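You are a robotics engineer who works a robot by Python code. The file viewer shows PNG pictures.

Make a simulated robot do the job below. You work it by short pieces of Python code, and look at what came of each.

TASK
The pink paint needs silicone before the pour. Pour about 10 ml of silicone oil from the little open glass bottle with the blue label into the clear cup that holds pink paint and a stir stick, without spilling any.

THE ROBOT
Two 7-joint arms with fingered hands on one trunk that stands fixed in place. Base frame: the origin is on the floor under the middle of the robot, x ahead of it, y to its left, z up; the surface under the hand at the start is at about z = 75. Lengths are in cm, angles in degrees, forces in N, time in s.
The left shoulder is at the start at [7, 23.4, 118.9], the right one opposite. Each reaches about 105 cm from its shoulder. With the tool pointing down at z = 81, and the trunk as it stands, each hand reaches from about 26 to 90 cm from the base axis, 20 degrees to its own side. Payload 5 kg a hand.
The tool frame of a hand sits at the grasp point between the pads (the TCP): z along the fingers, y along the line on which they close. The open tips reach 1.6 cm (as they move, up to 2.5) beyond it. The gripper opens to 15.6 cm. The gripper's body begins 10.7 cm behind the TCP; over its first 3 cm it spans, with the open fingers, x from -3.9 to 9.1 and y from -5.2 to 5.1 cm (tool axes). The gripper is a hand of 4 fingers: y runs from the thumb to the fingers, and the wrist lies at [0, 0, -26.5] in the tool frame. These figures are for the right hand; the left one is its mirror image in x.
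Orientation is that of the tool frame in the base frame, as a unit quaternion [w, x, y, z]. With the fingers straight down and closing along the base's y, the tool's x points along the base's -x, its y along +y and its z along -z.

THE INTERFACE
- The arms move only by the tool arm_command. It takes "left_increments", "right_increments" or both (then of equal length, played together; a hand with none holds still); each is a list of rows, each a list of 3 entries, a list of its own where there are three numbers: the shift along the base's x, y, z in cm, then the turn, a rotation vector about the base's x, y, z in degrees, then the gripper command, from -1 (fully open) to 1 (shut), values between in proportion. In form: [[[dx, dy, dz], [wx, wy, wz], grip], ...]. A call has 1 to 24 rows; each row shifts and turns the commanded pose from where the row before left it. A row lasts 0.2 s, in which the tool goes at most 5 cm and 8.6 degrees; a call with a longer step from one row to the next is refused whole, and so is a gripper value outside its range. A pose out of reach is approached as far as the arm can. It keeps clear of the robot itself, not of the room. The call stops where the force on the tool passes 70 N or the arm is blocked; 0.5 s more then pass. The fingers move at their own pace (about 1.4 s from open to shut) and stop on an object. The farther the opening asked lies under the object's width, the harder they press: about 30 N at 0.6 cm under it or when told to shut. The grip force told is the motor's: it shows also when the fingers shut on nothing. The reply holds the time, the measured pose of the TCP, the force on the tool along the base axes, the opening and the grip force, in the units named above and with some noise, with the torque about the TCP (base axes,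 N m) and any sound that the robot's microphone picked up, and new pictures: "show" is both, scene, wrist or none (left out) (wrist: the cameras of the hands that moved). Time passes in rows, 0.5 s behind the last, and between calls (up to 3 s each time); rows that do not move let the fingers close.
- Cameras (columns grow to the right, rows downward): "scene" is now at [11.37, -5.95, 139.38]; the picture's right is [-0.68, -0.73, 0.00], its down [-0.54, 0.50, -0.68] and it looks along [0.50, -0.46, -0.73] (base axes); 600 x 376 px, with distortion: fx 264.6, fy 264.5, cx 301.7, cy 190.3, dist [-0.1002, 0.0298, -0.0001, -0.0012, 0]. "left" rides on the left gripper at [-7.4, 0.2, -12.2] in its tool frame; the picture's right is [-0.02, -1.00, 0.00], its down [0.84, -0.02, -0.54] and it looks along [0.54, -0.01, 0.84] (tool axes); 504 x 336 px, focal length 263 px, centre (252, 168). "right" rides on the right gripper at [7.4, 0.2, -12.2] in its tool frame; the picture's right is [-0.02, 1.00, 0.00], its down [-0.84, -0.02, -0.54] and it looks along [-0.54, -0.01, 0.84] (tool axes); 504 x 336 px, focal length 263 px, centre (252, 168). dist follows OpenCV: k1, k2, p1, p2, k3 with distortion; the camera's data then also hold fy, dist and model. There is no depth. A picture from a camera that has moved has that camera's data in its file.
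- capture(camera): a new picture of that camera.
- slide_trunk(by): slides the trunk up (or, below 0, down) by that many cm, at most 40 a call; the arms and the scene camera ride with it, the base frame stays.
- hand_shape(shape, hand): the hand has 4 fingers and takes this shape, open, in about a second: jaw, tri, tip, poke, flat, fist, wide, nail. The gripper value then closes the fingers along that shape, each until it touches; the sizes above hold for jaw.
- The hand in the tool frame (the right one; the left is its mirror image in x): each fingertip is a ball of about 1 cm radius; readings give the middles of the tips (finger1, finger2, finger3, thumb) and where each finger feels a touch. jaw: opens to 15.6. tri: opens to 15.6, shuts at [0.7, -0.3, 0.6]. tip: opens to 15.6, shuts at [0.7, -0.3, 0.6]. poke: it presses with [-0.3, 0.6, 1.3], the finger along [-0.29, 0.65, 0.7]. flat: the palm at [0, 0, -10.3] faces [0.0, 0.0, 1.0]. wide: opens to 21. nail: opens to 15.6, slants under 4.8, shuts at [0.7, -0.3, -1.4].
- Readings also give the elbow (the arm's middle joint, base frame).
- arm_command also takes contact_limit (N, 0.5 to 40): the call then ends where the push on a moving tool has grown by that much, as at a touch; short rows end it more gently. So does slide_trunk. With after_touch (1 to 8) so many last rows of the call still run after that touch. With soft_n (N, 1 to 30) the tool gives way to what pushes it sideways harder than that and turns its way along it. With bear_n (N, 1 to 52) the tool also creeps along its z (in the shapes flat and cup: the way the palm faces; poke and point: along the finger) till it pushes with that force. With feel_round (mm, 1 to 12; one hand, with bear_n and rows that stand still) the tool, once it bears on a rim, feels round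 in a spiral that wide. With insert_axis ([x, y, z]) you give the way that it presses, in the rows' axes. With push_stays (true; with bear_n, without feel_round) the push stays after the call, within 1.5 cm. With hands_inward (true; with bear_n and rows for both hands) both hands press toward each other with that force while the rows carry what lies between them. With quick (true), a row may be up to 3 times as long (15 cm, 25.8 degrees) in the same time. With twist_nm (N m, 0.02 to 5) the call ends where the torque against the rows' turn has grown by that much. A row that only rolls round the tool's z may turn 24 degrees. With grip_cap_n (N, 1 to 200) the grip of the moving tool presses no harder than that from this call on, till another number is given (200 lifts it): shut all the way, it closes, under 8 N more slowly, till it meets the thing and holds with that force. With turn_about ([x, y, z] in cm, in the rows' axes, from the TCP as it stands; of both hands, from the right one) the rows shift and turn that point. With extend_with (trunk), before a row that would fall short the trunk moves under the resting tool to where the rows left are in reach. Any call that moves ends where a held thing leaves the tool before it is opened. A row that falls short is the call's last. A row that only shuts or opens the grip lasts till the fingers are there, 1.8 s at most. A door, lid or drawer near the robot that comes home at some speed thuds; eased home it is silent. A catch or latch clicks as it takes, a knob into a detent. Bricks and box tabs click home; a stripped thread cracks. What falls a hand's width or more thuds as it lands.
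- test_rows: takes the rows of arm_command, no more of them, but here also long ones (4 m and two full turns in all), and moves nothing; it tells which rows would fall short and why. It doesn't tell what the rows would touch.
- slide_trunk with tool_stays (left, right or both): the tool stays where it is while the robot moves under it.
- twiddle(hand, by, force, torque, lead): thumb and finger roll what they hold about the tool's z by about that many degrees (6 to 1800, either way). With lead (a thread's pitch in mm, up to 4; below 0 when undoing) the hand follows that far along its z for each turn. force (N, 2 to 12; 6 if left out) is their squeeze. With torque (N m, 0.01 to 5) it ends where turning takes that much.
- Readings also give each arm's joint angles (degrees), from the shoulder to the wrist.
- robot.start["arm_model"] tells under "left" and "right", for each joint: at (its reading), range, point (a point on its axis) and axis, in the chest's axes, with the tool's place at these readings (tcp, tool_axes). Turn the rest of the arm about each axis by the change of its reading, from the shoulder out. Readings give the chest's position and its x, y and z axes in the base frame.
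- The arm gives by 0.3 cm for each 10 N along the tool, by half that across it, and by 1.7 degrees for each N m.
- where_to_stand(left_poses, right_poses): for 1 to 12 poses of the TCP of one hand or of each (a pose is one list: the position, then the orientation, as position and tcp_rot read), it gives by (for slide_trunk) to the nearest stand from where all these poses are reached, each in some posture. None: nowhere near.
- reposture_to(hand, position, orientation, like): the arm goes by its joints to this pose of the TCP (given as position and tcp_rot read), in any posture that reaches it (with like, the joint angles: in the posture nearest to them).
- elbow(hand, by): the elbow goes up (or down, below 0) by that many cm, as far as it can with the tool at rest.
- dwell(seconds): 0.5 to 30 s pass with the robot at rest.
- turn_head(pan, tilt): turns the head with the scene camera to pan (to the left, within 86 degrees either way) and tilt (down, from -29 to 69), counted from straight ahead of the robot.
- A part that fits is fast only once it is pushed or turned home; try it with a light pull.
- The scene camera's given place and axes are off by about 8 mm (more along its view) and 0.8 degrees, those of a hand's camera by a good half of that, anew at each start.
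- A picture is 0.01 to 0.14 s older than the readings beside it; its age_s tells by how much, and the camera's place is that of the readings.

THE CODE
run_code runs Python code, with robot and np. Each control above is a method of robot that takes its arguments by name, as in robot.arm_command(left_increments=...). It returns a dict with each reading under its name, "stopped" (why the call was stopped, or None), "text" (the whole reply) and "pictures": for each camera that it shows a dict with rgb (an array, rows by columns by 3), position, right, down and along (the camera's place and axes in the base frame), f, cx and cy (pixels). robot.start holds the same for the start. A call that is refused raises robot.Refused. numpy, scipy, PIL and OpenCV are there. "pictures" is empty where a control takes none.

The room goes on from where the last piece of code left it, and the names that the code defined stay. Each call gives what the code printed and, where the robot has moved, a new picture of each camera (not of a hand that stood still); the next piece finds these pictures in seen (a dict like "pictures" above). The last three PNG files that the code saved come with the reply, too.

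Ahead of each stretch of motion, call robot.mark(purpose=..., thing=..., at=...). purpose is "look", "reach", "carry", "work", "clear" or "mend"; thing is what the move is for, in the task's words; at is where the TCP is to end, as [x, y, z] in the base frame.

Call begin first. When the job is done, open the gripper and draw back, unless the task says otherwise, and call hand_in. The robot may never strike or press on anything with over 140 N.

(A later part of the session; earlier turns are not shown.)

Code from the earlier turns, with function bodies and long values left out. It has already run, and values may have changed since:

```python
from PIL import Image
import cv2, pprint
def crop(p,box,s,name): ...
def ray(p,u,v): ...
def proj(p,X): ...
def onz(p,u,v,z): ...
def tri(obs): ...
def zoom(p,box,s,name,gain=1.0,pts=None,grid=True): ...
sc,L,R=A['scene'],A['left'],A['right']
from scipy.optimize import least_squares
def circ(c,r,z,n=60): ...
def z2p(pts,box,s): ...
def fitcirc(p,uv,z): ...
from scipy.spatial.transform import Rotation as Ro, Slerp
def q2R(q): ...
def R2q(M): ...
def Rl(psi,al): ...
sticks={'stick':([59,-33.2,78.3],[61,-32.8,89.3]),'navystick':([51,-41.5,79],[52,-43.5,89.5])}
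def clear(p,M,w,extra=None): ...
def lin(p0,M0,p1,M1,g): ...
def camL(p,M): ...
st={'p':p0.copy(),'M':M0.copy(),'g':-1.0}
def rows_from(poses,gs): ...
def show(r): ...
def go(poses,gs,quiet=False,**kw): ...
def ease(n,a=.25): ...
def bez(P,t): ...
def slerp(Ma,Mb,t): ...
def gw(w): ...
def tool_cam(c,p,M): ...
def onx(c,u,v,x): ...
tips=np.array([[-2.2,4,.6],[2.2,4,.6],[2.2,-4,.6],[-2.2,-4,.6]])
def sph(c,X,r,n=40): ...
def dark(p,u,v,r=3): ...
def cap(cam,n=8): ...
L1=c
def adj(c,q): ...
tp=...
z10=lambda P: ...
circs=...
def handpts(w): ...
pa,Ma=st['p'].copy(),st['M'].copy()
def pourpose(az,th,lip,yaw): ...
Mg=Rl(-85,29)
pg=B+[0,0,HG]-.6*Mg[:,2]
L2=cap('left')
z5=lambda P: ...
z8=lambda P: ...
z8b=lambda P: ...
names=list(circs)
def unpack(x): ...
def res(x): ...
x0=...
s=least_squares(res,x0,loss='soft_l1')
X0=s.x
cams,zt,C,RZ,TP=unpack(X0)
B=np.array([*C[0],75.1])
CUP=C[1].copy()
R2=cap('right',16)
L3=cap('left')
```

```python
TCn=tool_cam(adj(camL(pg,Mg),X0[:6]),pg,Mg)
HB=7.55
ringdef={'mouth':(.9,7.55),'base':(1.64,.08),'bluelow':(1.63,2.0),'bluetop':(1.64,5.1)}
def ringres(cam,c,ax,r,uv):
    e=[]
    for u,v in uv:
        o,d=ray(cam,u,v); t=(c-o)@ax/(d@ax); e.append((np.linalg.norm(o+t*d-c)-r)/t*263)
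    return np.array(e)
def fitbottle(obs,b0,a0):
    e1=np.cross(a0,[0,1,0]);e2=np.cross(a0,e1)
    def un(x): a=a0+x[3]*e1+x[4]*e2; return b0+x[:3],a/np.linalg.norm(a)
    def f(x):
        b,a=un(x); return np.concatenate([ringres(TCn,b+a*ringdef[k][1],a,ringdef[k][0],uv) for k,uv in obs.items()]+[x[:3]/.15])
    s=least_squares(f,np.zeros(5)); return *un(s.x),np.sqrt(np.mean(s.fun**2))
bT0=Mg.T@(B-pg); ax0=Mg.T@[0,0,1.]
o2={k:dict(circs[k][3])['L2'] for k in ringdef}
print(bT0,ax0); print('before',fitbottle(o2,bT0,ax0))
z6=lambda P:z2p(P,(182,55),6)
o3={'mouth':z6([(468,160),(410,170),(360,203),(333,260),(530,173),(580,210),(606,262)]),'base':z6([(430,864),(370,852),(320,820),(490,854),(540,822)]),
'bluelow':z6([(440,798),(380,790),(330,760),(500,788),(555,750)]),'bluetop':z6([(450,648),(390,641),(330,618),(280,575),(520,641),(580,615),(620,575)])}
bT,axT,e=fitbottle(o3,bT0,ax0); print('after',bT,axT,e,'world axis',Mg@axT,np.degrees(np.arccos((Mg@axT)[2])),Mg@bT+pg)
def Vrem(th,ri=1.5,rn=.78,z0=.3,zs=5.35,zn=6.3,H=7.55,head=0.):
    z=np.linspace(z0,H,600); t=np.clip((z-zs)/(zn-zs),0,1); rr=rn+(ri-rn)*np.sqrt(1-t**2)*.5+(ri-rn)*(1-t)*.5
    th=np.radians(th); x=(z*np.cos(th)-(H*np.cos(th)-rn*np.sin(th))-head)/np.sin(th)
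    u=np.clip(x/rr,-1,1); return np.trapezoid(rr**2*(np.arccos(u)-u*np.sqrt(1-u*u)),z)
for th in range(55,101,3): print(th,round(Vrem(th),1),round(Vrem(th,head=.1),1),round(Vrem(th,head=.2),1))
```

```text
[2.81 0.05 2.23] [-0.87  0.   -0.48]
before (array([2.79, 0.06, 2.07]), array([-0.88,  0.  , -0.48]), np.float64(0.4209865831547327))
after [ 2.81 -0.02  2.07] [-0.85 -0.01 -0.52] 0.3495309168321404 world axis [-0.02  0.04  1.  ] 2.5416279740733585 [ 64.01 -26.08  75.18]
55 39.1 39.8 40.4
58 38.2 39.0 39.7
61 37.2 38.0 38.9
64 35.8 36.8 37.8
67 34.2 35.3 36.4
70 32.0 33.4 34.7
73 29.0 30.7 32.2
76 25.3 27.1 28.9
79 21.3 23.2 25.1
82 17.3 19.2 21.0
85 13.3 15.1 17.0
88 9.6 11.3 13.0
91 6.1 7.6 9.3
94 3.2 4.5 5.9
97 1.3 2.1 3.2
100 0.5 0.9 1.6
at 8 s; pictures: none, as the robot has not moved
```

```python
def Mup():
    a=Mg@axT; v=np.cross(a,[0,0,1]); return Ro.from_rotvec(v/np.linalg.norm(v)*np.arccos(a[2])).as_matrix()@Mg
AZ,YAW=-6,24
def dvec(): return np.array([np.cos(np.radians(AZ)),np.sin(np.radians(AZ)),0])
def orient(th,yaw):
    T=Ro.from_rotvec(np.cross([0,0,1],dvec())*np.radians(th)).as_matrix()
    return T,T@Ro.from_euler('z',yaw,degrees=True).as_matrix()@Mup()
def pourpose(th,lip):
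    T,M=orient(th,YAW); base=np.array(lip)-T@(np.array([0,0,HB])+dvec()*.8); return base-M@bT,M
def btp(): return np.array([[*(bT+axT*h),r] for h,r in[(.8,1.8),(2,1.64),(3,1.64),(4.6,1.7),(6.9,.95)]])
def lipat(th): return np.r_[CUP,88.9+max(0,70-th)*.06]-dvec()*.9
sticks['stick']=([59,-33.1,78.3],[61,-32.6,89.5])
for th in(40,50,60,66,72,78,84,90):
    p,M=pourpose(th,lipat(th)); print(th,p,clear(p,M,2.6,btp()),proj(camL(p,M),[*CUP,78.2]).round())
pa,Ma=st['p'].copy(),st['M'].copy()
pe,Me=pourpose(60,lipat(60))
ts=ease(24,.2); poses=[]
sm=lambda t:0 if t<=0 else 1 if t>=1 else t*t*(3-2*t)
for t in ts:
    th=60*np.clip((t-.42)/.58,0,1)**1.25
    M=orient(th,YAW*sm((t-.15)/.55))[1]@Mup().T@slerp(Ma,Mup(),sm(t/.25))
    poses.append((bez([pa,pa+[0,0,13],[57,-25,92.5],[52.3,-30.5,91],pe],t),M))
    print(round(th),poses[-1][0],clear(*poses[-1],2.6,btp()))
rows=rows_from(poses,[1]*24); print(max(np.linalg.norm(r[1]) for r in rows),max(np.linalg.norm(r[0]) for r in rows))
print(robot.test_rows(left_increments=rows)['text'])
PP=poses[1::2]+[pourpose(th,lipat(th)) for th in(66,72,78,84,90,96)]
print(robot.test_rows(left_increments=rows_from(PP,[1]*len(PP)))['text'])
```

```text
40 [ 52.85 -32.84  88.18] {'pinkcup': 0.6, 'navy': 1.4, 'stick': 1.7} [[153. 120.]]
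50 [ 52.46 -32.8   88.19] {'pinkcup': 1.3, 'navy': 1.5, 'stick': 2.0} [[135.  97.]]
60 [ 52.19 -32.77  88.26] {'pinkcup': 1.0, 'navy': 1.8, 'stick': 2.3} [[118.  72.]]
66 [ 52.08 -32.76  88.33] {'pinkcup': 0.7, 'navy': 2.1, 'stick': 2.6} [[108.  56.]]
72 [ 52.02 -32.75  88.52] {'pinkcup': 0.5, 'navy': 2.4, 'stick': 2.8} [[97. 39.]]
78 [ 52.   -32.75  88.96] {'pinkcup': 0.5, 'navy': 3.0, 'stick': 3.0} [[85. 20.]]
84 [ 52.03 -32.75  89.39] {'pinkcup': 0.6, 'navy': 3.3, 'stick': 3.3} [[72. -1.]]
90 [ 52.1  -32.76  89.82] {'pinkcup': 0.8, 'navy': 3.4, 'stick': 3.5} [[ 59. -25.]]
0 [ 64.01 -25.68  78.92] {'pinkjar': 1.2, 'water': 1.6, 'pinkcup': 3.1, 'tin': 3.2, 'canvas': 3.0, 'table': -0.5}
0 [ 63.99 -25.67  79.73] {'pinkjar': 1.2, 'water': 1.7, 'pinkcup': 3.0, 'tin': 3.3, 'canvas': 3.7, 'table': 0.3}
0 [ 63.92 -25.67  81.01] {'pinkjar': 1.6, 'water': 2.0, 'pinkcup': 3.0, 'tin': 3.8, 'table': 1.5, 'stick': 3.9}
0 [ 63.72 -25.66  82.63] {'pinkjar': 2.7, 'water': 2.5, 'pinkcup': 2.9, 'table': 3.2, 'stick': 3.7}
0 [ 63.33 -25.66  84.45] {'water': 3.5, 'pinkcup': 3.0, 'stick': 3.4}
0 [ 62.77 -25.69  86.08] {'pinkcup': 3.7, 'stick': 3.2}
0 [ 62.09 -25.77  87.43] {'pinkcup': 3.5, 'stick': 3.1}
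0 [ 61.31 -25.89  88.52] {'pinkcup': 3.2, 'stick': 3.1}
0 [ 60.46 -26.08  89.38] {'pinkcup': 3.0, 'stick': 3.4}
0 [ 59.56 -26.34  90.03] {'pinkcup': 2.9, 'stick': 3.4}
1 [ 58.64 -26.67  90.49] {'pinkcup': 2.8, 'stick': 3.4}
5 [ 57.72 -27.07  90.78] {'pinkcup': 2.7, 'stick': 3.5}
9 [ 56.81 -27.54  90.93] {'pinkcup': 2.6, 'stick': 3.4}
14 [ 55.94 -28.07  90.94] {'pinkcup': 2.5, 'stick': 3.1}
20 [ 55.13 -28.66  90.85] {'pinkcup': 2.4, 'stick': 2.9}
25 [ 54.38 -29.29  90.65] {'pinkcup': 2.3, 'stick': 2.8}
31 [ 53.73 -29.94  90.37] {'pinkcup': 2.3, 'stick': 2.8}
37 [ 53.17 -30.61  90.02] {'pinkcup': 2.3, 'stick': 2.9}
43 [ 52.73 -31.27  89.6 ] {'pinkcup': 2.3, 'navy': 3.5, 'stick': 2.8}
49 [ 52.43 -31.86  89.15] {'pinkcup': 2.2, 'navy': 2.8, 'stick': 2.7}
54 [ 52.27 -32.28  88.78] {'pinkcup': 2.0, 'navy': 2.4, 'stick': 2.5}
57 [ 52.21 -32.56  88.5 ] {'pinkcup': 1.4, 'navy': 2.1, 'stick': 2.4}
59 [ 52.19 -32.72  88.32] {'pinkcup': 1.1, 'navy': 1.9, 'stick': 2.4}
60 [ 52.19 -32.77  88.26] {'pinkcup': 1.0, 'navy': 1.8, 'stick': 2.3}
6.203411227636528 1.8583514350824897
every row is in reach
left fingertips at the last pose, as now bent (base frame): [[54.8, -33.2, 87.0], [51.1, -30.9, 86.2], [49.3, -33.1, 89.1], [53.0, -35.3, 89.7]]
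every row is in reach
left fingertips at the last pose, as now bent (base frame): [[53.6, -33.0, 87.6], [50.1, -30.8, 89.3], [50.3, -33.2, 92.6], [53.7, -35.3, 90.8]]
at 8 s; pictures: scene
```

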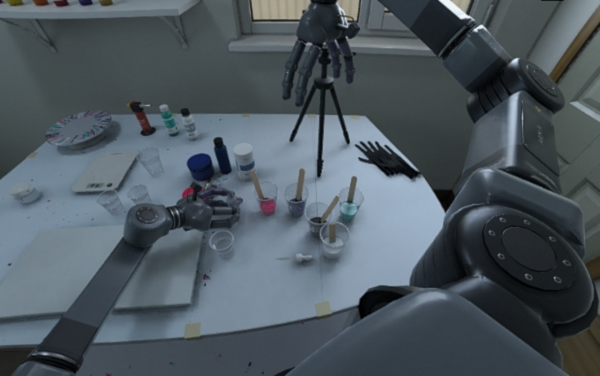

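```python
def lipat(th): return np.r_[CUP,89.1+max(0,70-th)*.06]-dvec()*.9
pe,Me=pourpose(60,lipat(60)); poses=[]
for t in ts:
    th=60*np.clip((t-.42)/.58,0,1)**1.25
    M=orient(th,YAW*sm((t-.15)/.55))[1]@Mup().T@slerp(Ma,Mup(),sm(t/.25))
    poses.append((bez([pa,pa+[0,0,13],[57,-25,92.5],[52.3,-30.5,91],pe],t),M))
robot.mark(purpose='carry',thing='little glass bottle of silicone oil',at=list(map(float,pe)))
r=go(poses,1)
L4=cap('left',12); L4c=adj(L4,X0[:6]); pose4=(st['p'].copy(),st['M'].copy())
def bring(p,M): 
    b=p+M@bT;a=M@axT;e1=np.cross(a,[0,0,1.]);e1/=np.linalg.norm(e1);e2=np.cross(a,e1);t=np.linspace(0,2*np.pi,40)
    return np.vstack([b+a*h+r_*(np.outer(np.cos(t),e1)+np.outer(np.sin(t),e2)) for r_,h in ringdef.values()])
zoom(L4c,(30,0,330,220),4,'a.png',1.5,pts=np.vstack([bring(*pose4),circ(CUP,3.71,84.36),circ(CUP,2.55,77.99)]))
R4=cap('right',16); zoom(R4,(310,10,430,130),8,'b.png',1.3)
sc4=cap('scene',16); zoom(sc4,(215,160,305,230),11,'c.png',1.6)
```

```text
t: 13.2
left_position: [52.18, -32.8, 88.38]
left_tcp_rot: [-0.034, 0.277, 0.872, -0.401]
left_ft_force: [0.6, 0.7, -1.1]
left_ft_torque: [-0.02, 0.02, 0.0]
left_width: 0.0
left_grip_force: 11.7
left_shape: jaw
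left_fingertips: [[-2.25, 0.72, 0.59], [2.17, 0.58, 0.61], [2.25, -0.68, 0.57], [-2.23, -0.45, 0.6]]
left_joint angles: [62.3, 2.9, -73.3, 64.4, -79.5, 65.6, -77.3]
left_elbow: [38.47, 22.23, 103.04]
left joints allow a turn about the tool's z of: [90.0, -250.0]
trunk travel left (down, up): [-57.5, 36.5]
chest position: [0.04, 0.01, 118.86]
at 14 s; pictures: scene, left, a.png, b.png, c.png
```

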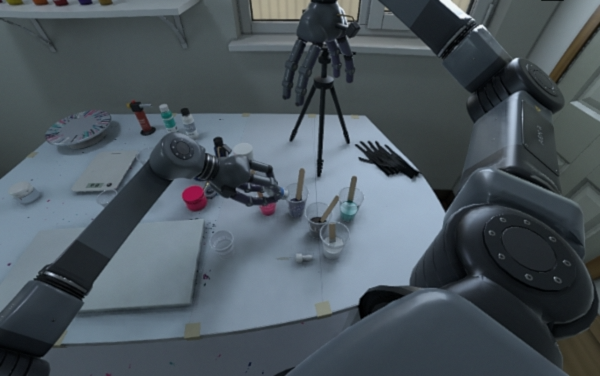

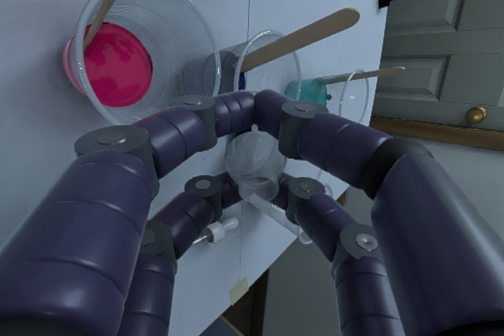

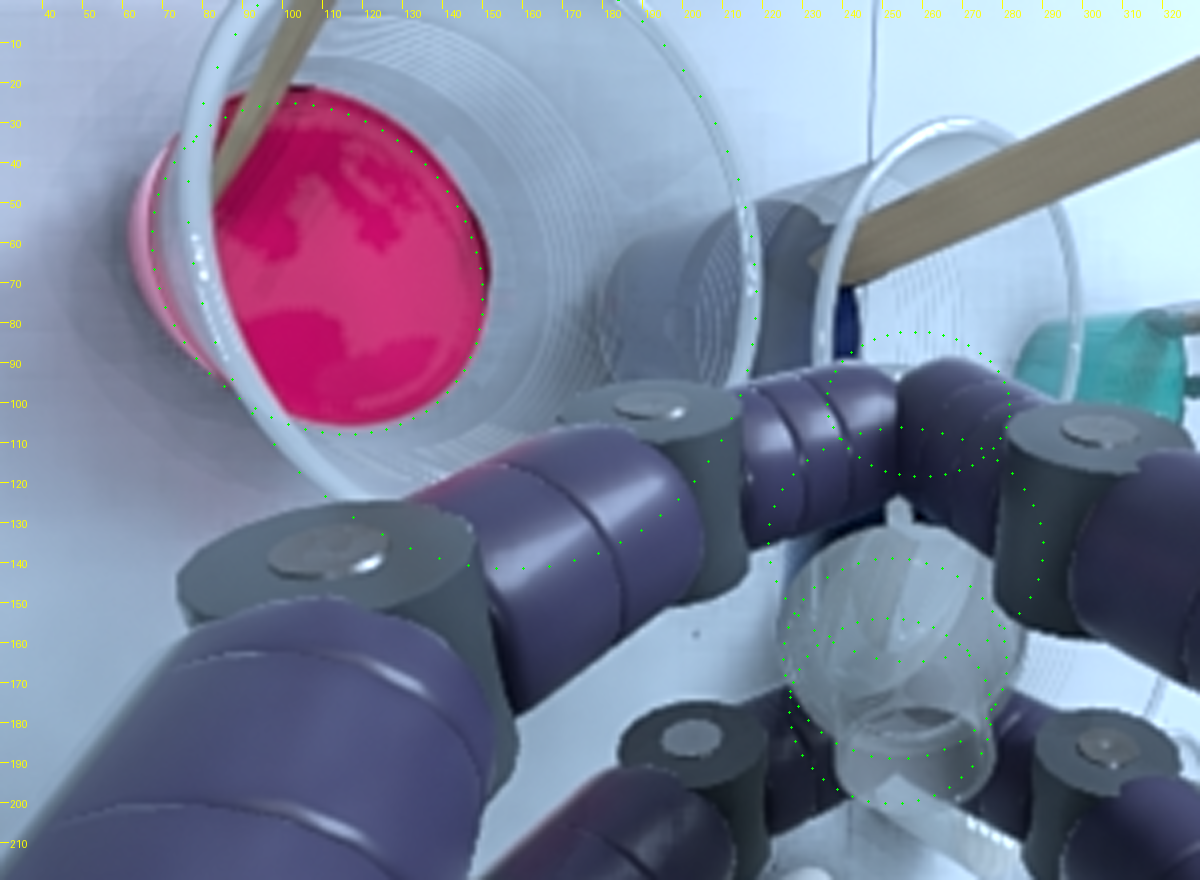

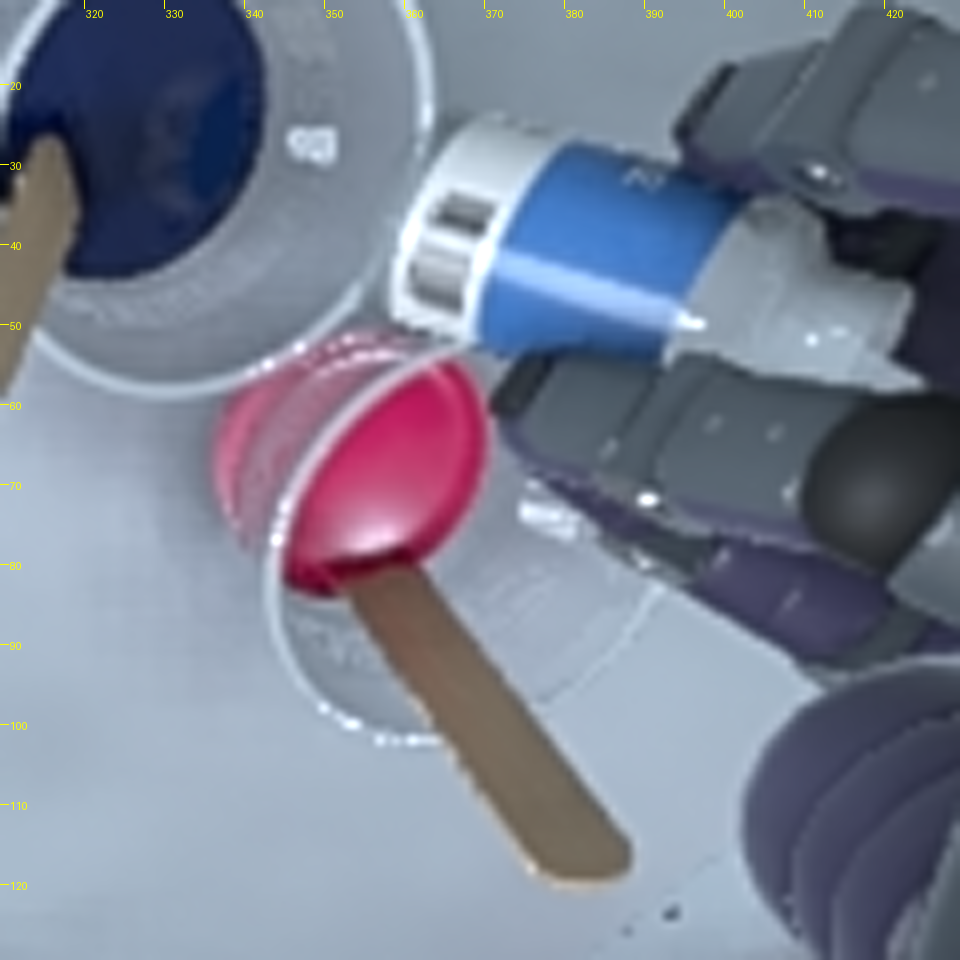

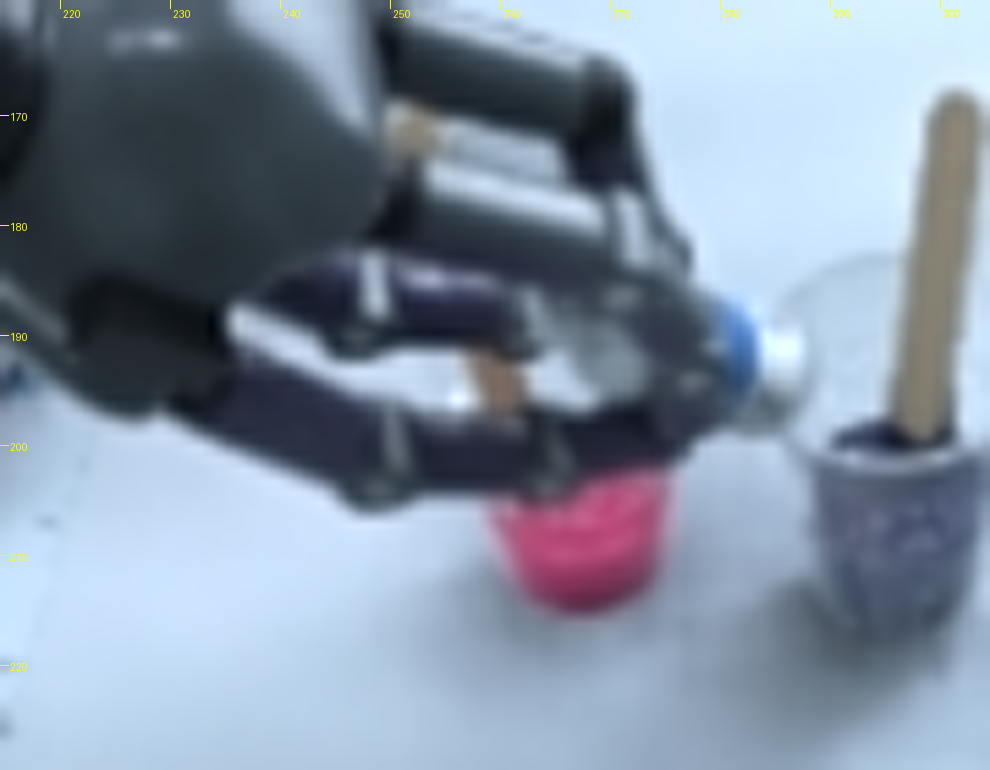

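```python
print(r['text'])
L5=cap('left',12)
zoom(L5,(205,105,315,225),9,'a.png',1.6)
R5=cap('right',12)
zoom(R5,(340,0,504,150),7,'b.png',1.4)
sc5=cap('scene',12); zoom(sc5,(170,150,340,280),6,'c.png',1.6)
```

```text
t: 13.2
left_position: [52.18, -32.8, 88.38]
left_tcp_rot: [-0.034, 0.277, 0.872, -0.401]
left_ft_force: [0.6, 0.7, -1.1]
left_ft_torque: [-0.02, 0.02, 0.0]
left_width: 0.0
left_grip_force: 11.7
left_shape: jaw
left_fingertips: [[-2.25, 0.72, 0.59], [2.17, 0.58, 0.61], [2.25, -0.68, 0.57], [-2.23, -0.45, 0.6]]
left_joint angles: [62.3, 2.9, -73.3, 64.4, -79.5, 65.6, -77.3]
left_elbow: [38.47, 22.23, 103.04]
right_position: [53.65, -51.06, 111.82]
right_tcp_rot: [0.0, -0.001, 1.0, -0.001]
right_ft_force: [-0.7, -0.3, -0.1]
right_ft_torque: [-0.02, -0.03, 0.0]
right_width: 15.57
right_grip_force: 0.0
right_shape: jaw
right_fingertips: [[2.17, 8.74, 0.61], [-2.21, 8.76, 0.61], [-2.22, -8.67, 0.62], [2.22, -8.74, 0.53]]
right_joint angles: [91.2, 80.4, -65.7, 85.3, -92.0, 115.3, 94.5]
right_elbow: [16.09, -57.27, 120.43]
left joints allow a turn about the tool's z of: [90.0, -250.0]
trunk travel left (down, up): [-57.5, 36.5]
chest position: [0.04, 0.01, 118.86]
chest axes: [[1.0, 0.0, -0.0002], [0.0, 1.0, 0.0003], [0.0002, -0.0003, 1.0]]
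head pan, tilt: [-43.0, 47.0]
at 14 s; pictures: a.png, b.png, c.png
```

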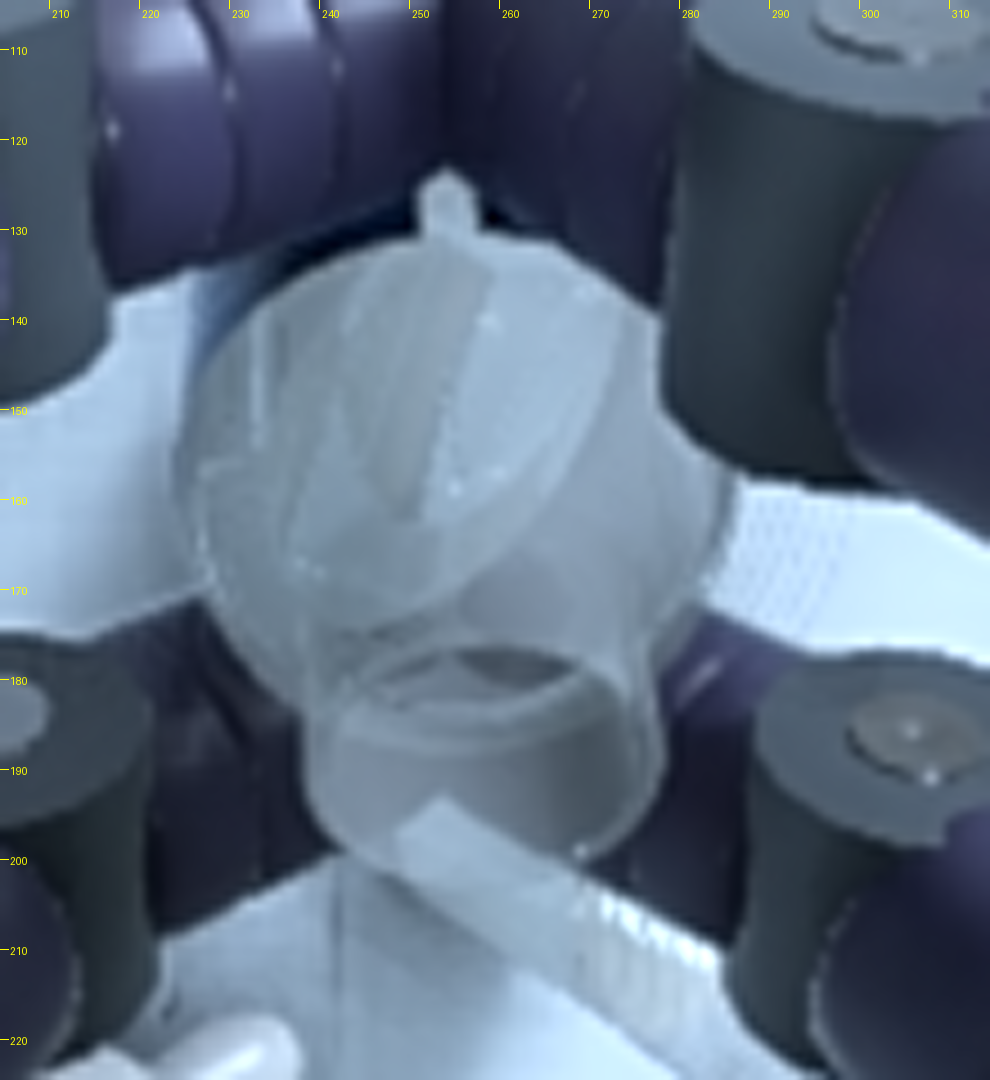

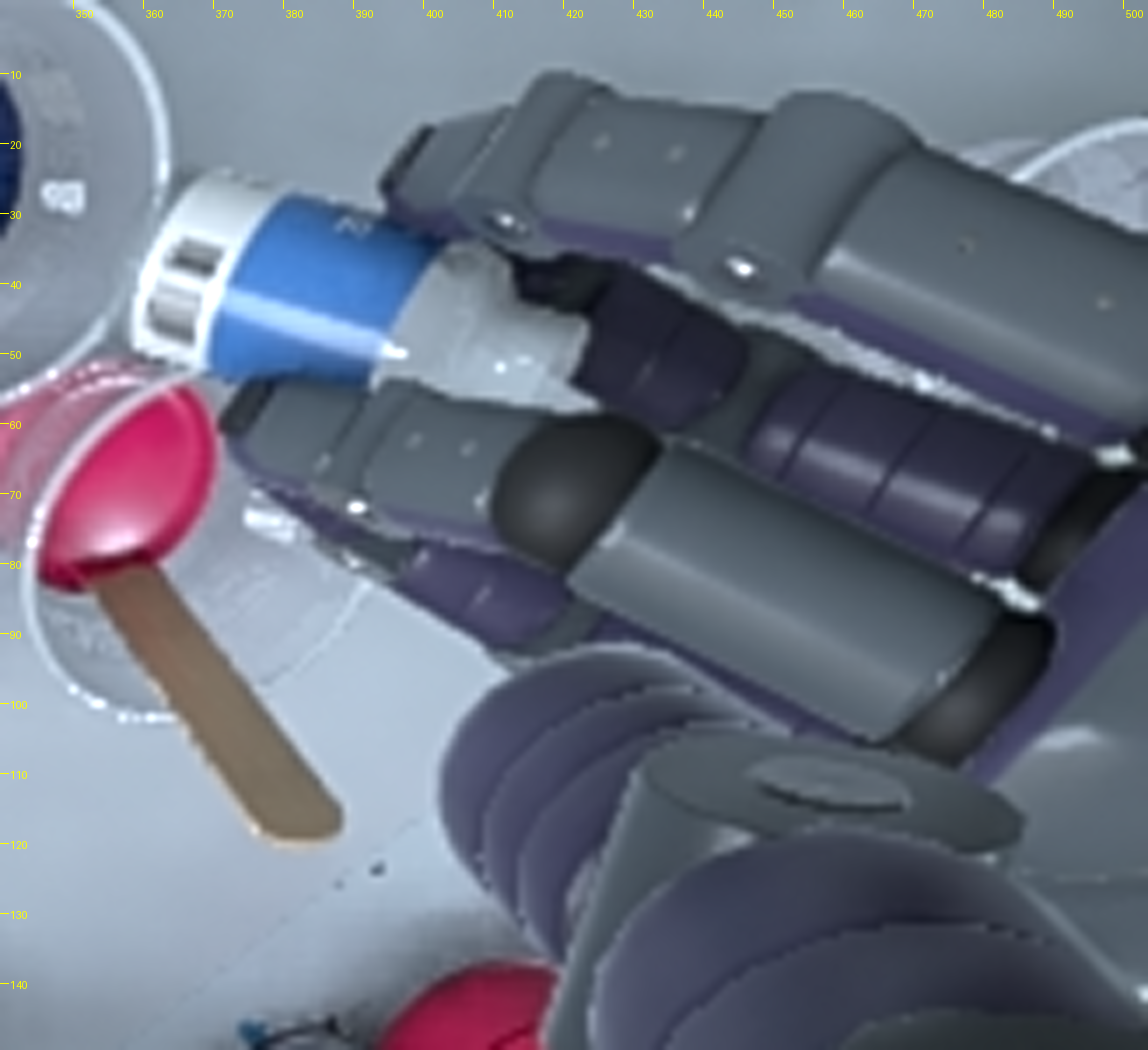

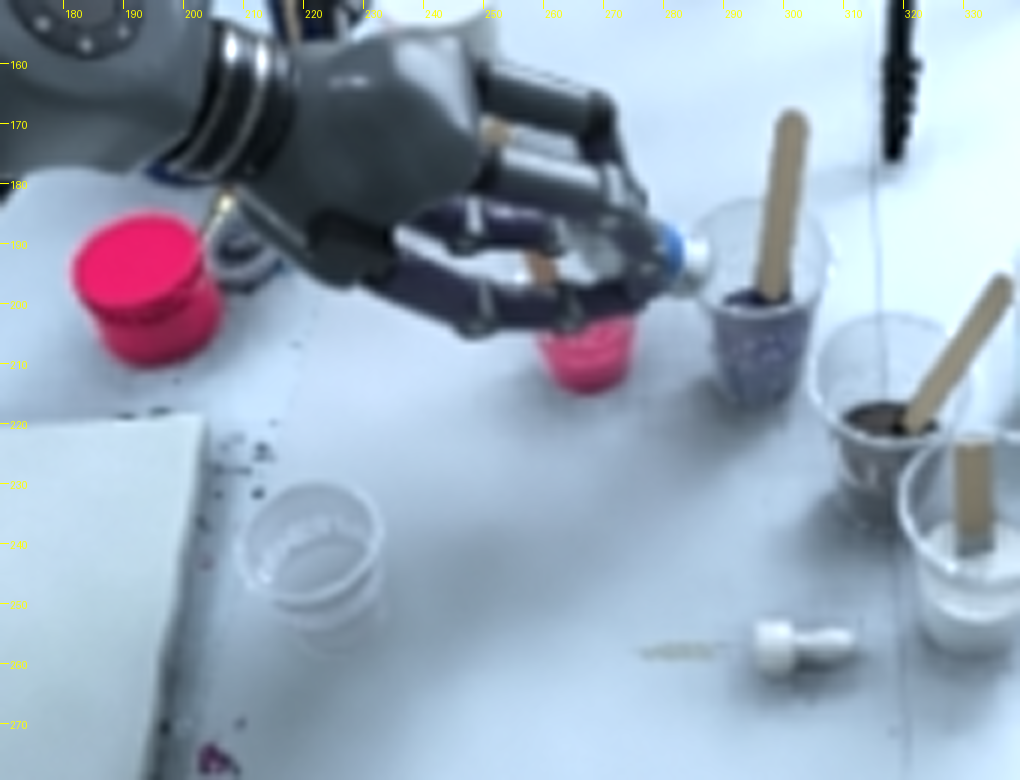

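```python
zoom(R5,(345,10,435,75),13,'a.png',1.2)
zoom(sc5,(255,172,310,215),20,'b.png',1.5)
print(R['position'],R5['position'],sc['position'],sc5['position'],L5['position'],camL(*pose4)['position'])
print(L4['rs'][-1]['text'],L5['rs'][-1]['text'], np.abs(L4['f32']-L5['f32']).mean(), np.abs(L4['f32']-L5['f32']).max())
zoom(R5,(290,0,375,70),12,'c.png',1.2)
```

```text
[ 46.37 -50.79 124.03] [ 46.39 -50.81 124.04] [ 11.37  -5.95 139.38] [ 11.37  -5.97 139.25] [ 61.81 -28.26  97.75] [ 61.85 -28.14  97.91]
taken taken 1.7800428909989923 82.83333333333333
at 14 s; pictures: a.png, b.png, c.png
```

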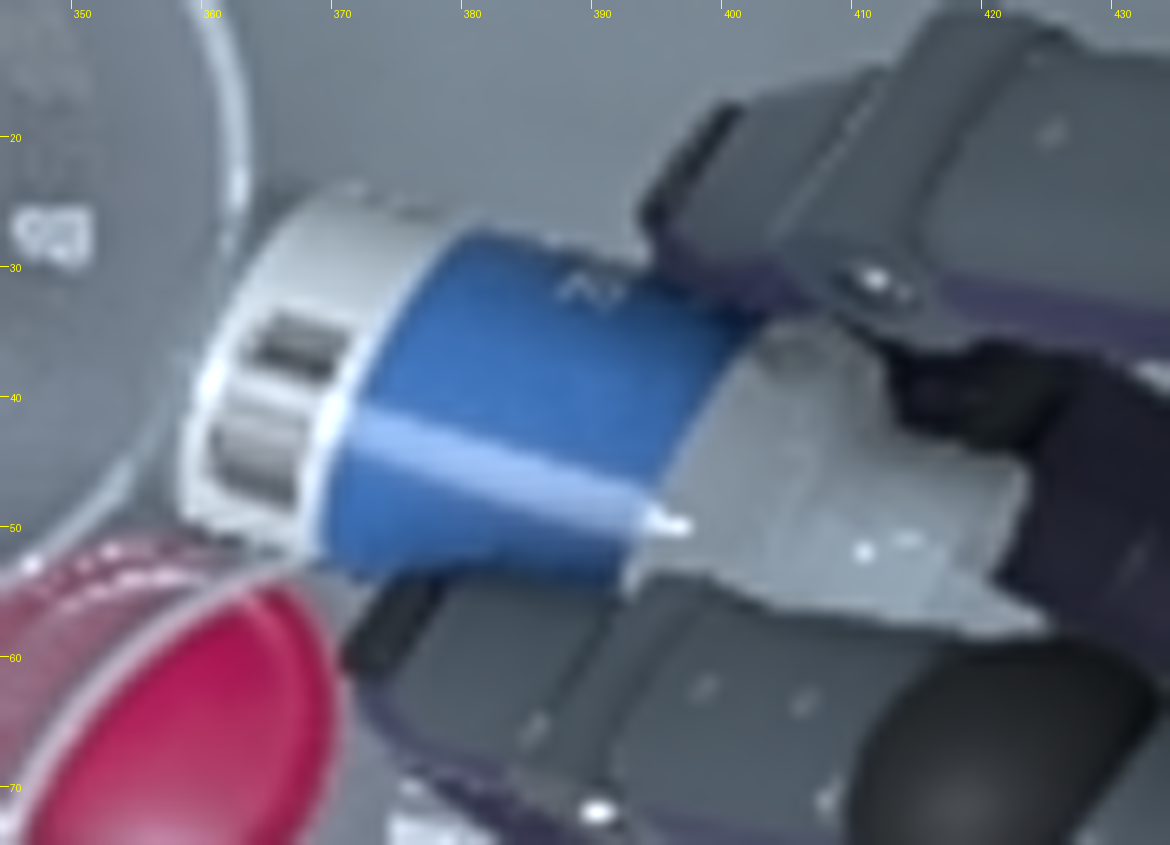

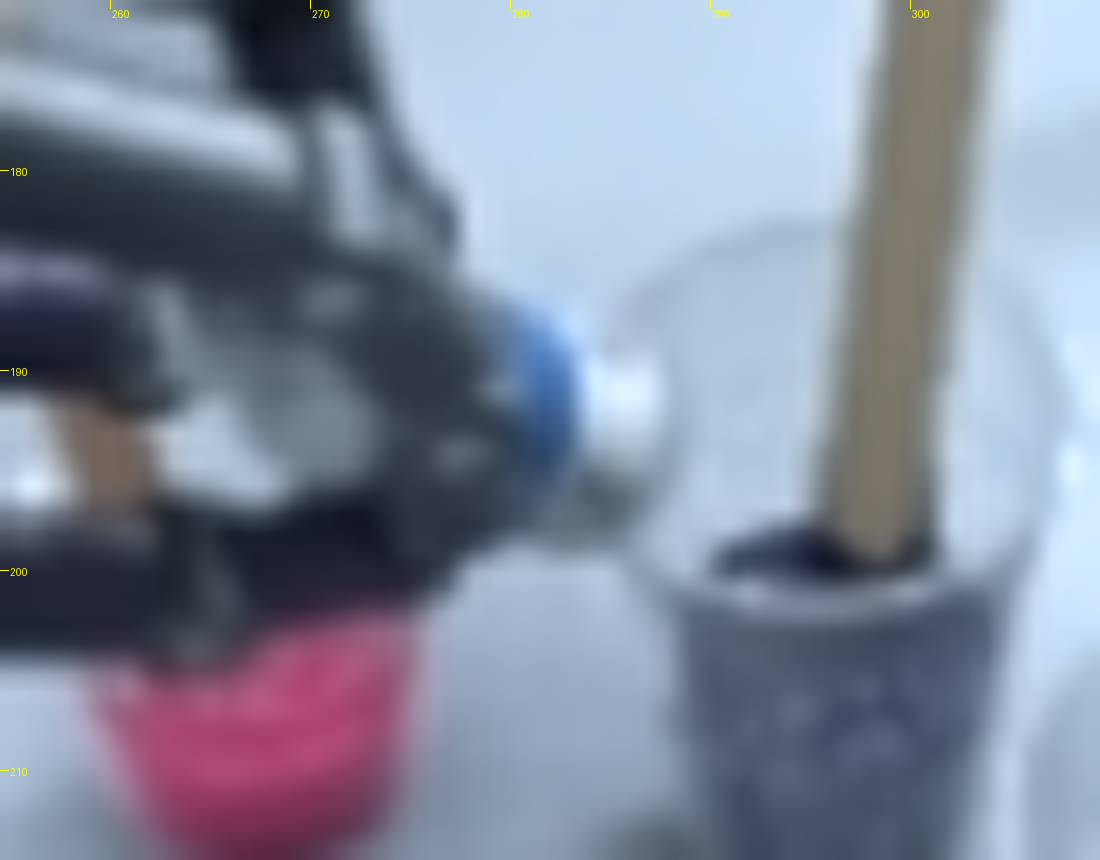

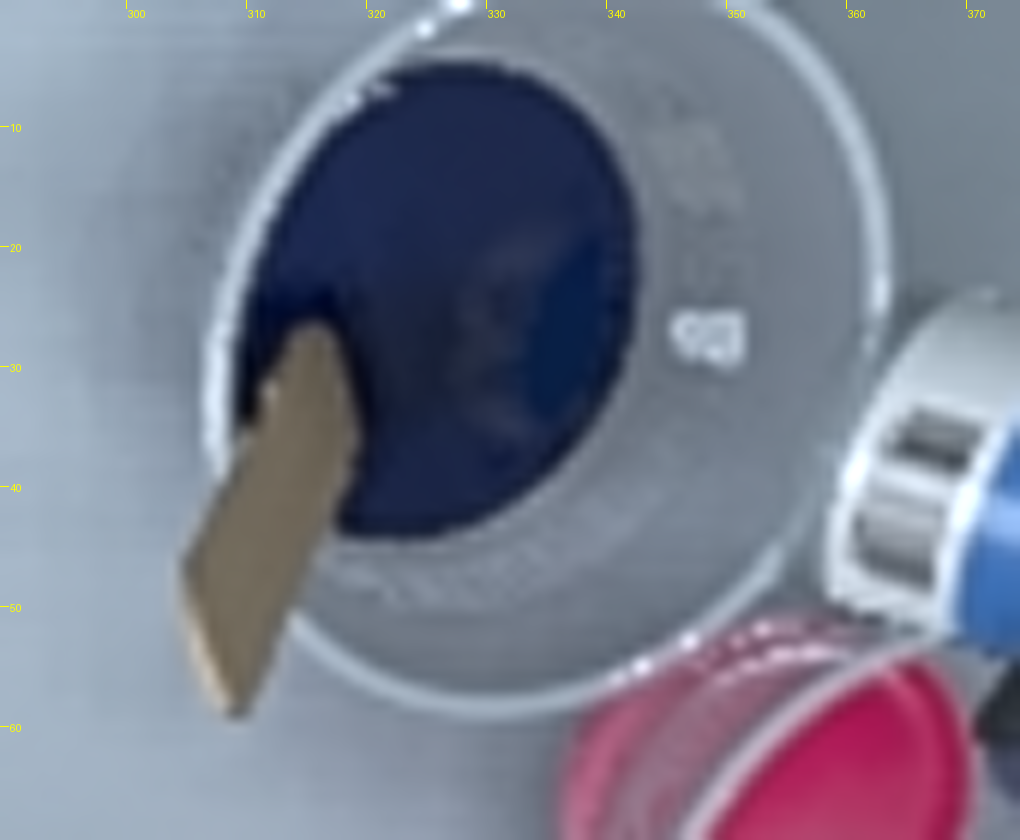

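```python
def ringpts(b,a,k,n=240):
    r_,h=ringdef[k]; e1=np.cross(a,[.3,.9,.1]);e1/=np.linalg.norm(e1);e2=np.cross(a,e1);t=np.linspace(0,2*np.pi,n)
    return b+a*h+r_*(np.outer(np.cos(t),e1)+np.outer(np.sin(t),e2))
def segd(Q,uv):
    A_,B_=Q[:-1],Q[1:];D=B_-A_; out=[]
    for p in uv:
        t=np.clip(((p-A_)*D).sum(1)/((D*D).sum(1)+1e-12),0,1); out.append(np.linalg.norm(A_+t[:,None]*D-p,axis=1).min())
    return np.array(out)
def fitb(obs,b0,a0):
    a0=np.array(a0)/np.linalg.norm(a0); e1=np.cross(a0,[.3,.9,.1]);e1/=np.linalg.norm(e1);e2=np.cross(a0,e1)
    def un(x): a=a0+x[3]*e1+x[4]*e2; return b0+x[:3],a/np.linalg.norm(a)
    def f(x):
        b,a=un(x); return np.concatenate([segd(proj(c,ringpts(b,a,k)),uv) for c,k,uv in obs])
    s=least_squares(f,np.zeros(5),loss='soft_l1'); return *un(s.x),np.sqrt(np.mean(s.fun**2))
R5c=adj(R5,X0[6:12]);L5c=adj(L5,X0[:6]);sc5c=adj(sc5,X0[12:18])
zr=lambda P:z2p(P,(345,10),13); zl=lambda P:z2p(P,(205,105),9)
oR=[(R5c,'bluelow',zr([(470,232),(420,280),(375,360),(340,440),(322,520),(325,560)])),(R5c,'bluetop',zr([(765,320),(715,385),(670,460),(640,525),(622,580)])),
(R5c,'base',zr([(345,185),(290,235),(235,320),(195,410),(180,490)])),(R5c,'mouth',zr([(1025,465),(1020,510),(995,570)]))]
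oL=[(L5c,'mouth',zl([(303,770),(330,835),(400,885),(580,855),(640,810),(666,750),(650,700),(590,655),(500,642),(420,652),(350,690)])),(L5c,'bluetop',zl([(205,380),(260,300),(330,258),(400,237),(500,237)]))]
p4,M4=pose4
b,a,e=fitb(oR+oL,p4+M4@[0,0,4.5],-M4[:,2]); print('world',b,a,e,'tilt',np.degrees(np.arccos(a[2])),'tool',M4.T@(b-p4),M4.T@a)
navR=z2p([(460,5),(355,98),(265,210),(218,340),(216,440),(300,630),(390,688),(500,707),(640,668),(760,575),(878,295),(872,190),(830,85),(760,10)],(290,0),12)
nv=fitcirc(R5c,navR,84.36)[0]; print('navy now',nv)
def gap(b,a,P):
    h=(P-b)@a; rr=np.linalg.norm(P-b-np.outer(h,a),axis=1); dr=rr-1.64; dh=-h
    return np.where((dr>0)&(dh>0),np.hypot(dr,dh),np.maximum(dr,dh))
print('gap to navy rim centre line',gap(b,a,circ(nv,nv[2],84.36,360)).min(),'pink',gap(b,a,circ(CUP,3.71,84.36,360)).min(),'lowest',ringpts(b,a,'base')[np.argmin(ringpts(b,a,'base')[:,2])])
for t in r['left_fingertips']:
    P=p4+M4@t;h=(P-b)@a;print('tip at height',h,'from axis',np.linalg.norm(P-b-h*a))
pts=np.vstack([ringpts(b,a,k,50) for k in ringdef]+[circ(nv,nv[2],84.36)])
zoom(R5c,(345,10,435,75),13,'a.png',1.2,pts=pts); zoom(L5c,(205,105,315,225),9,'b.png',1.6,pts=pts); zoom(sc5c,(255,172,310,215),20,'c.png',1.5,pts=pts)
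```

```text
world [ 51.26 -36.41  85.57] [0.21 0.73 0.65] 1.4422319851801881 tilt 49.334460084352486 tool [-0.62 -0.27  4.7 ] [ 0.09  0.01 -1.  ]
navy now [ 50.46 -39.48   3.67]
gap to navy rim centre line 0.40745123646601344 pink 1.2521650027079885 lowest [ 51.57 -35.33  84.38]
tip at height 3.9545406379574444 from axis 2.2067083629980697
tip at height 4.337412385783556 from axis 2.5314084417717435
tip at height 4.365837633963711 from axis 2.5250591576412793
tip at height 3.929023569111932 from axis 1.9912983960964563
at 14 s; pictures: a.png, b.png, c.png
```

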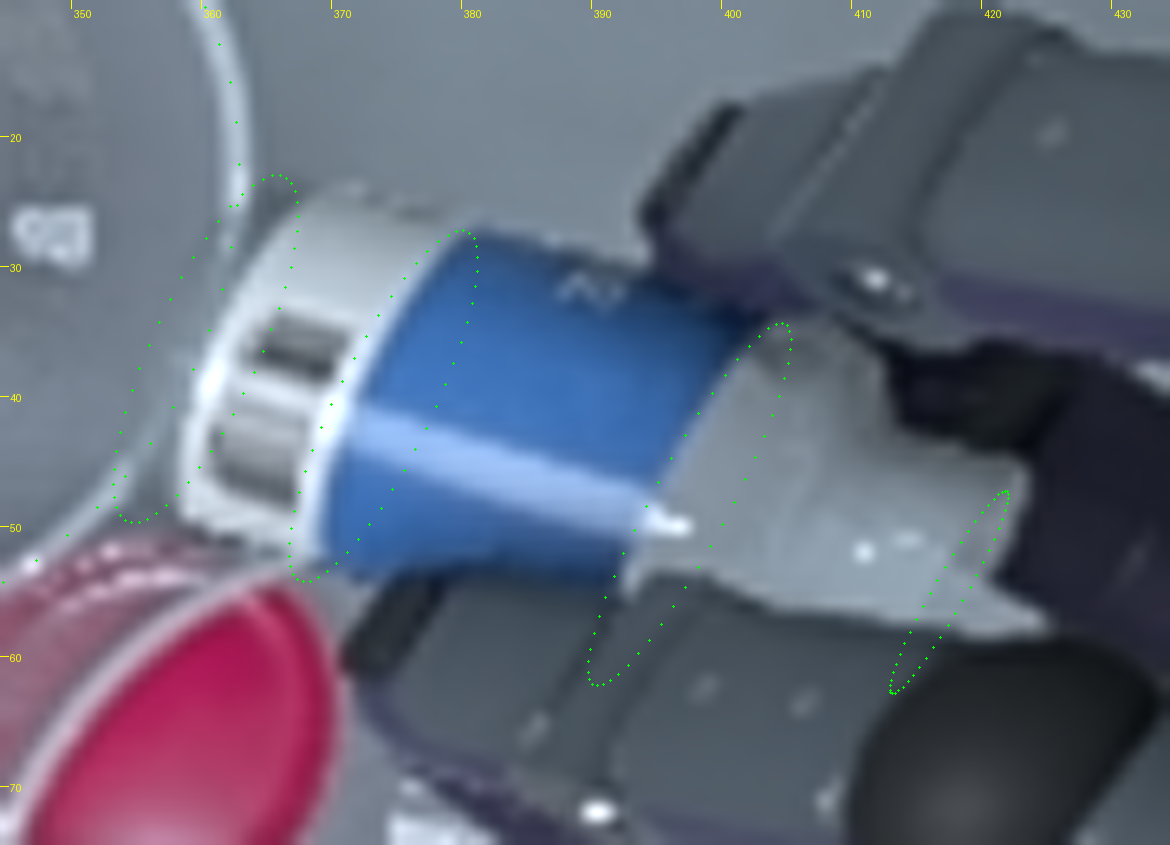

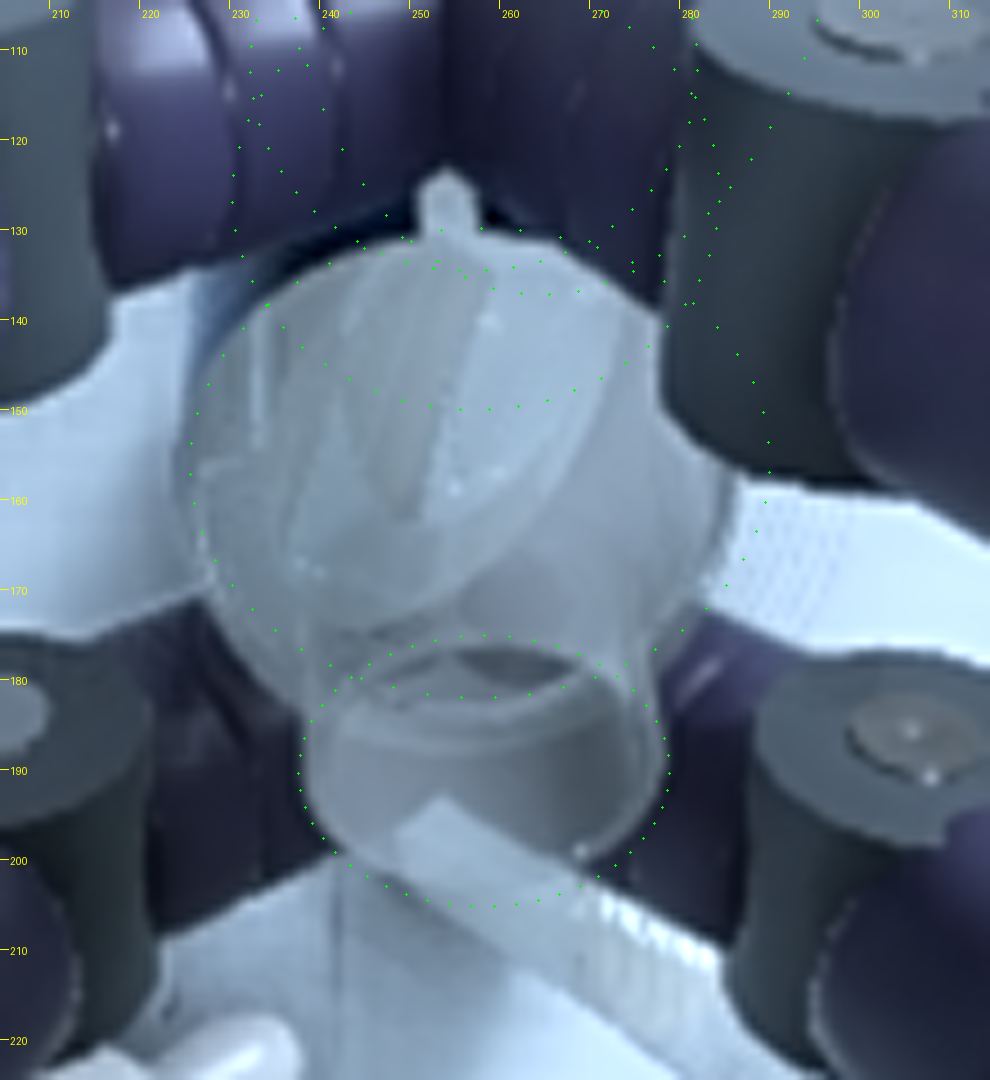

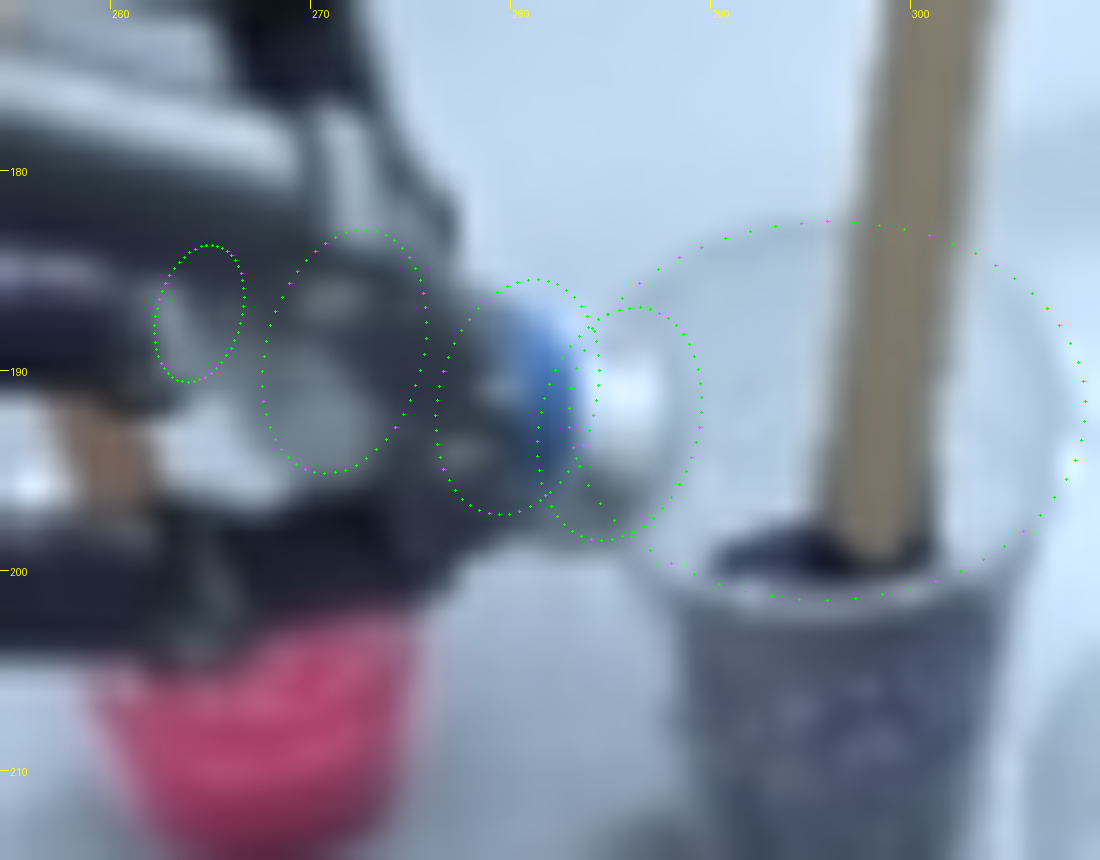

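```python
def pair(pa_,pb_,box,s,name,g=1.5):
    ims=[]
    for p in(pa_,pb_):
        a=cv2.resize(p['f32'][box[1]:box[3],box[0]:box[2]],None,fx=s,fy=s,interpolation=cv2.INTER_CUBIC); ims.append(np.clip(a*g,0,255))
    ims.append(np.clip(128+4*(ims[1]-ims[0]),0,255)); Image.fromarray(np.hstack(ims).astype(np.uint8)).save(name)
pair(L4,L5,(205,85,315,225),4,'a.png'); pair(R4,R5,(300,0,430,110),4,'b.png',1.2); pair(R2,R5,(300,0,400,110),5,'c.png',1.2)
print(L4['position'],L5['position'])
nav0=z2p([(113,110),(150,210),(210,237),(270,215),(320,150),(333,85),(320,30),(150,28)],(280,0),4); print('navy start',fitcirc(adj(R,X0[6:12]),nav0,84.36))
for nm,p in(('R',R),('R2',R2),('R4',R4),('R5',R5)):
    f=p['f32'][0:50,303:346]; m=np.clip((f[...,2]-f[...,1]-18)/8,0,1)*(f[...,0]<60); yy,xx=np.mgrid[0:50,303:346]; print(nm,(m*xx).sum()/m.sum(),(m*yy).sum()/m.sum(),m.sum())
```

```text
[ 61.81 -28.23  97.79] [ 61.81 -28.26  97.75]
navy start (array([ 50.36, -39.48,   3.7 ]), np.float64(0.15902431104642512))
R 327.7116768946553 22.294969528380015 735.828125
R2 327.59149168574316 21.627804827033245 672.3203125
R4 328.04715416171626 22.074917617521127 697.015625
R5 328.0586120757936 21.985529762992748 683.875
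at 14 s; pictures: a.png, b.png, c.png
```

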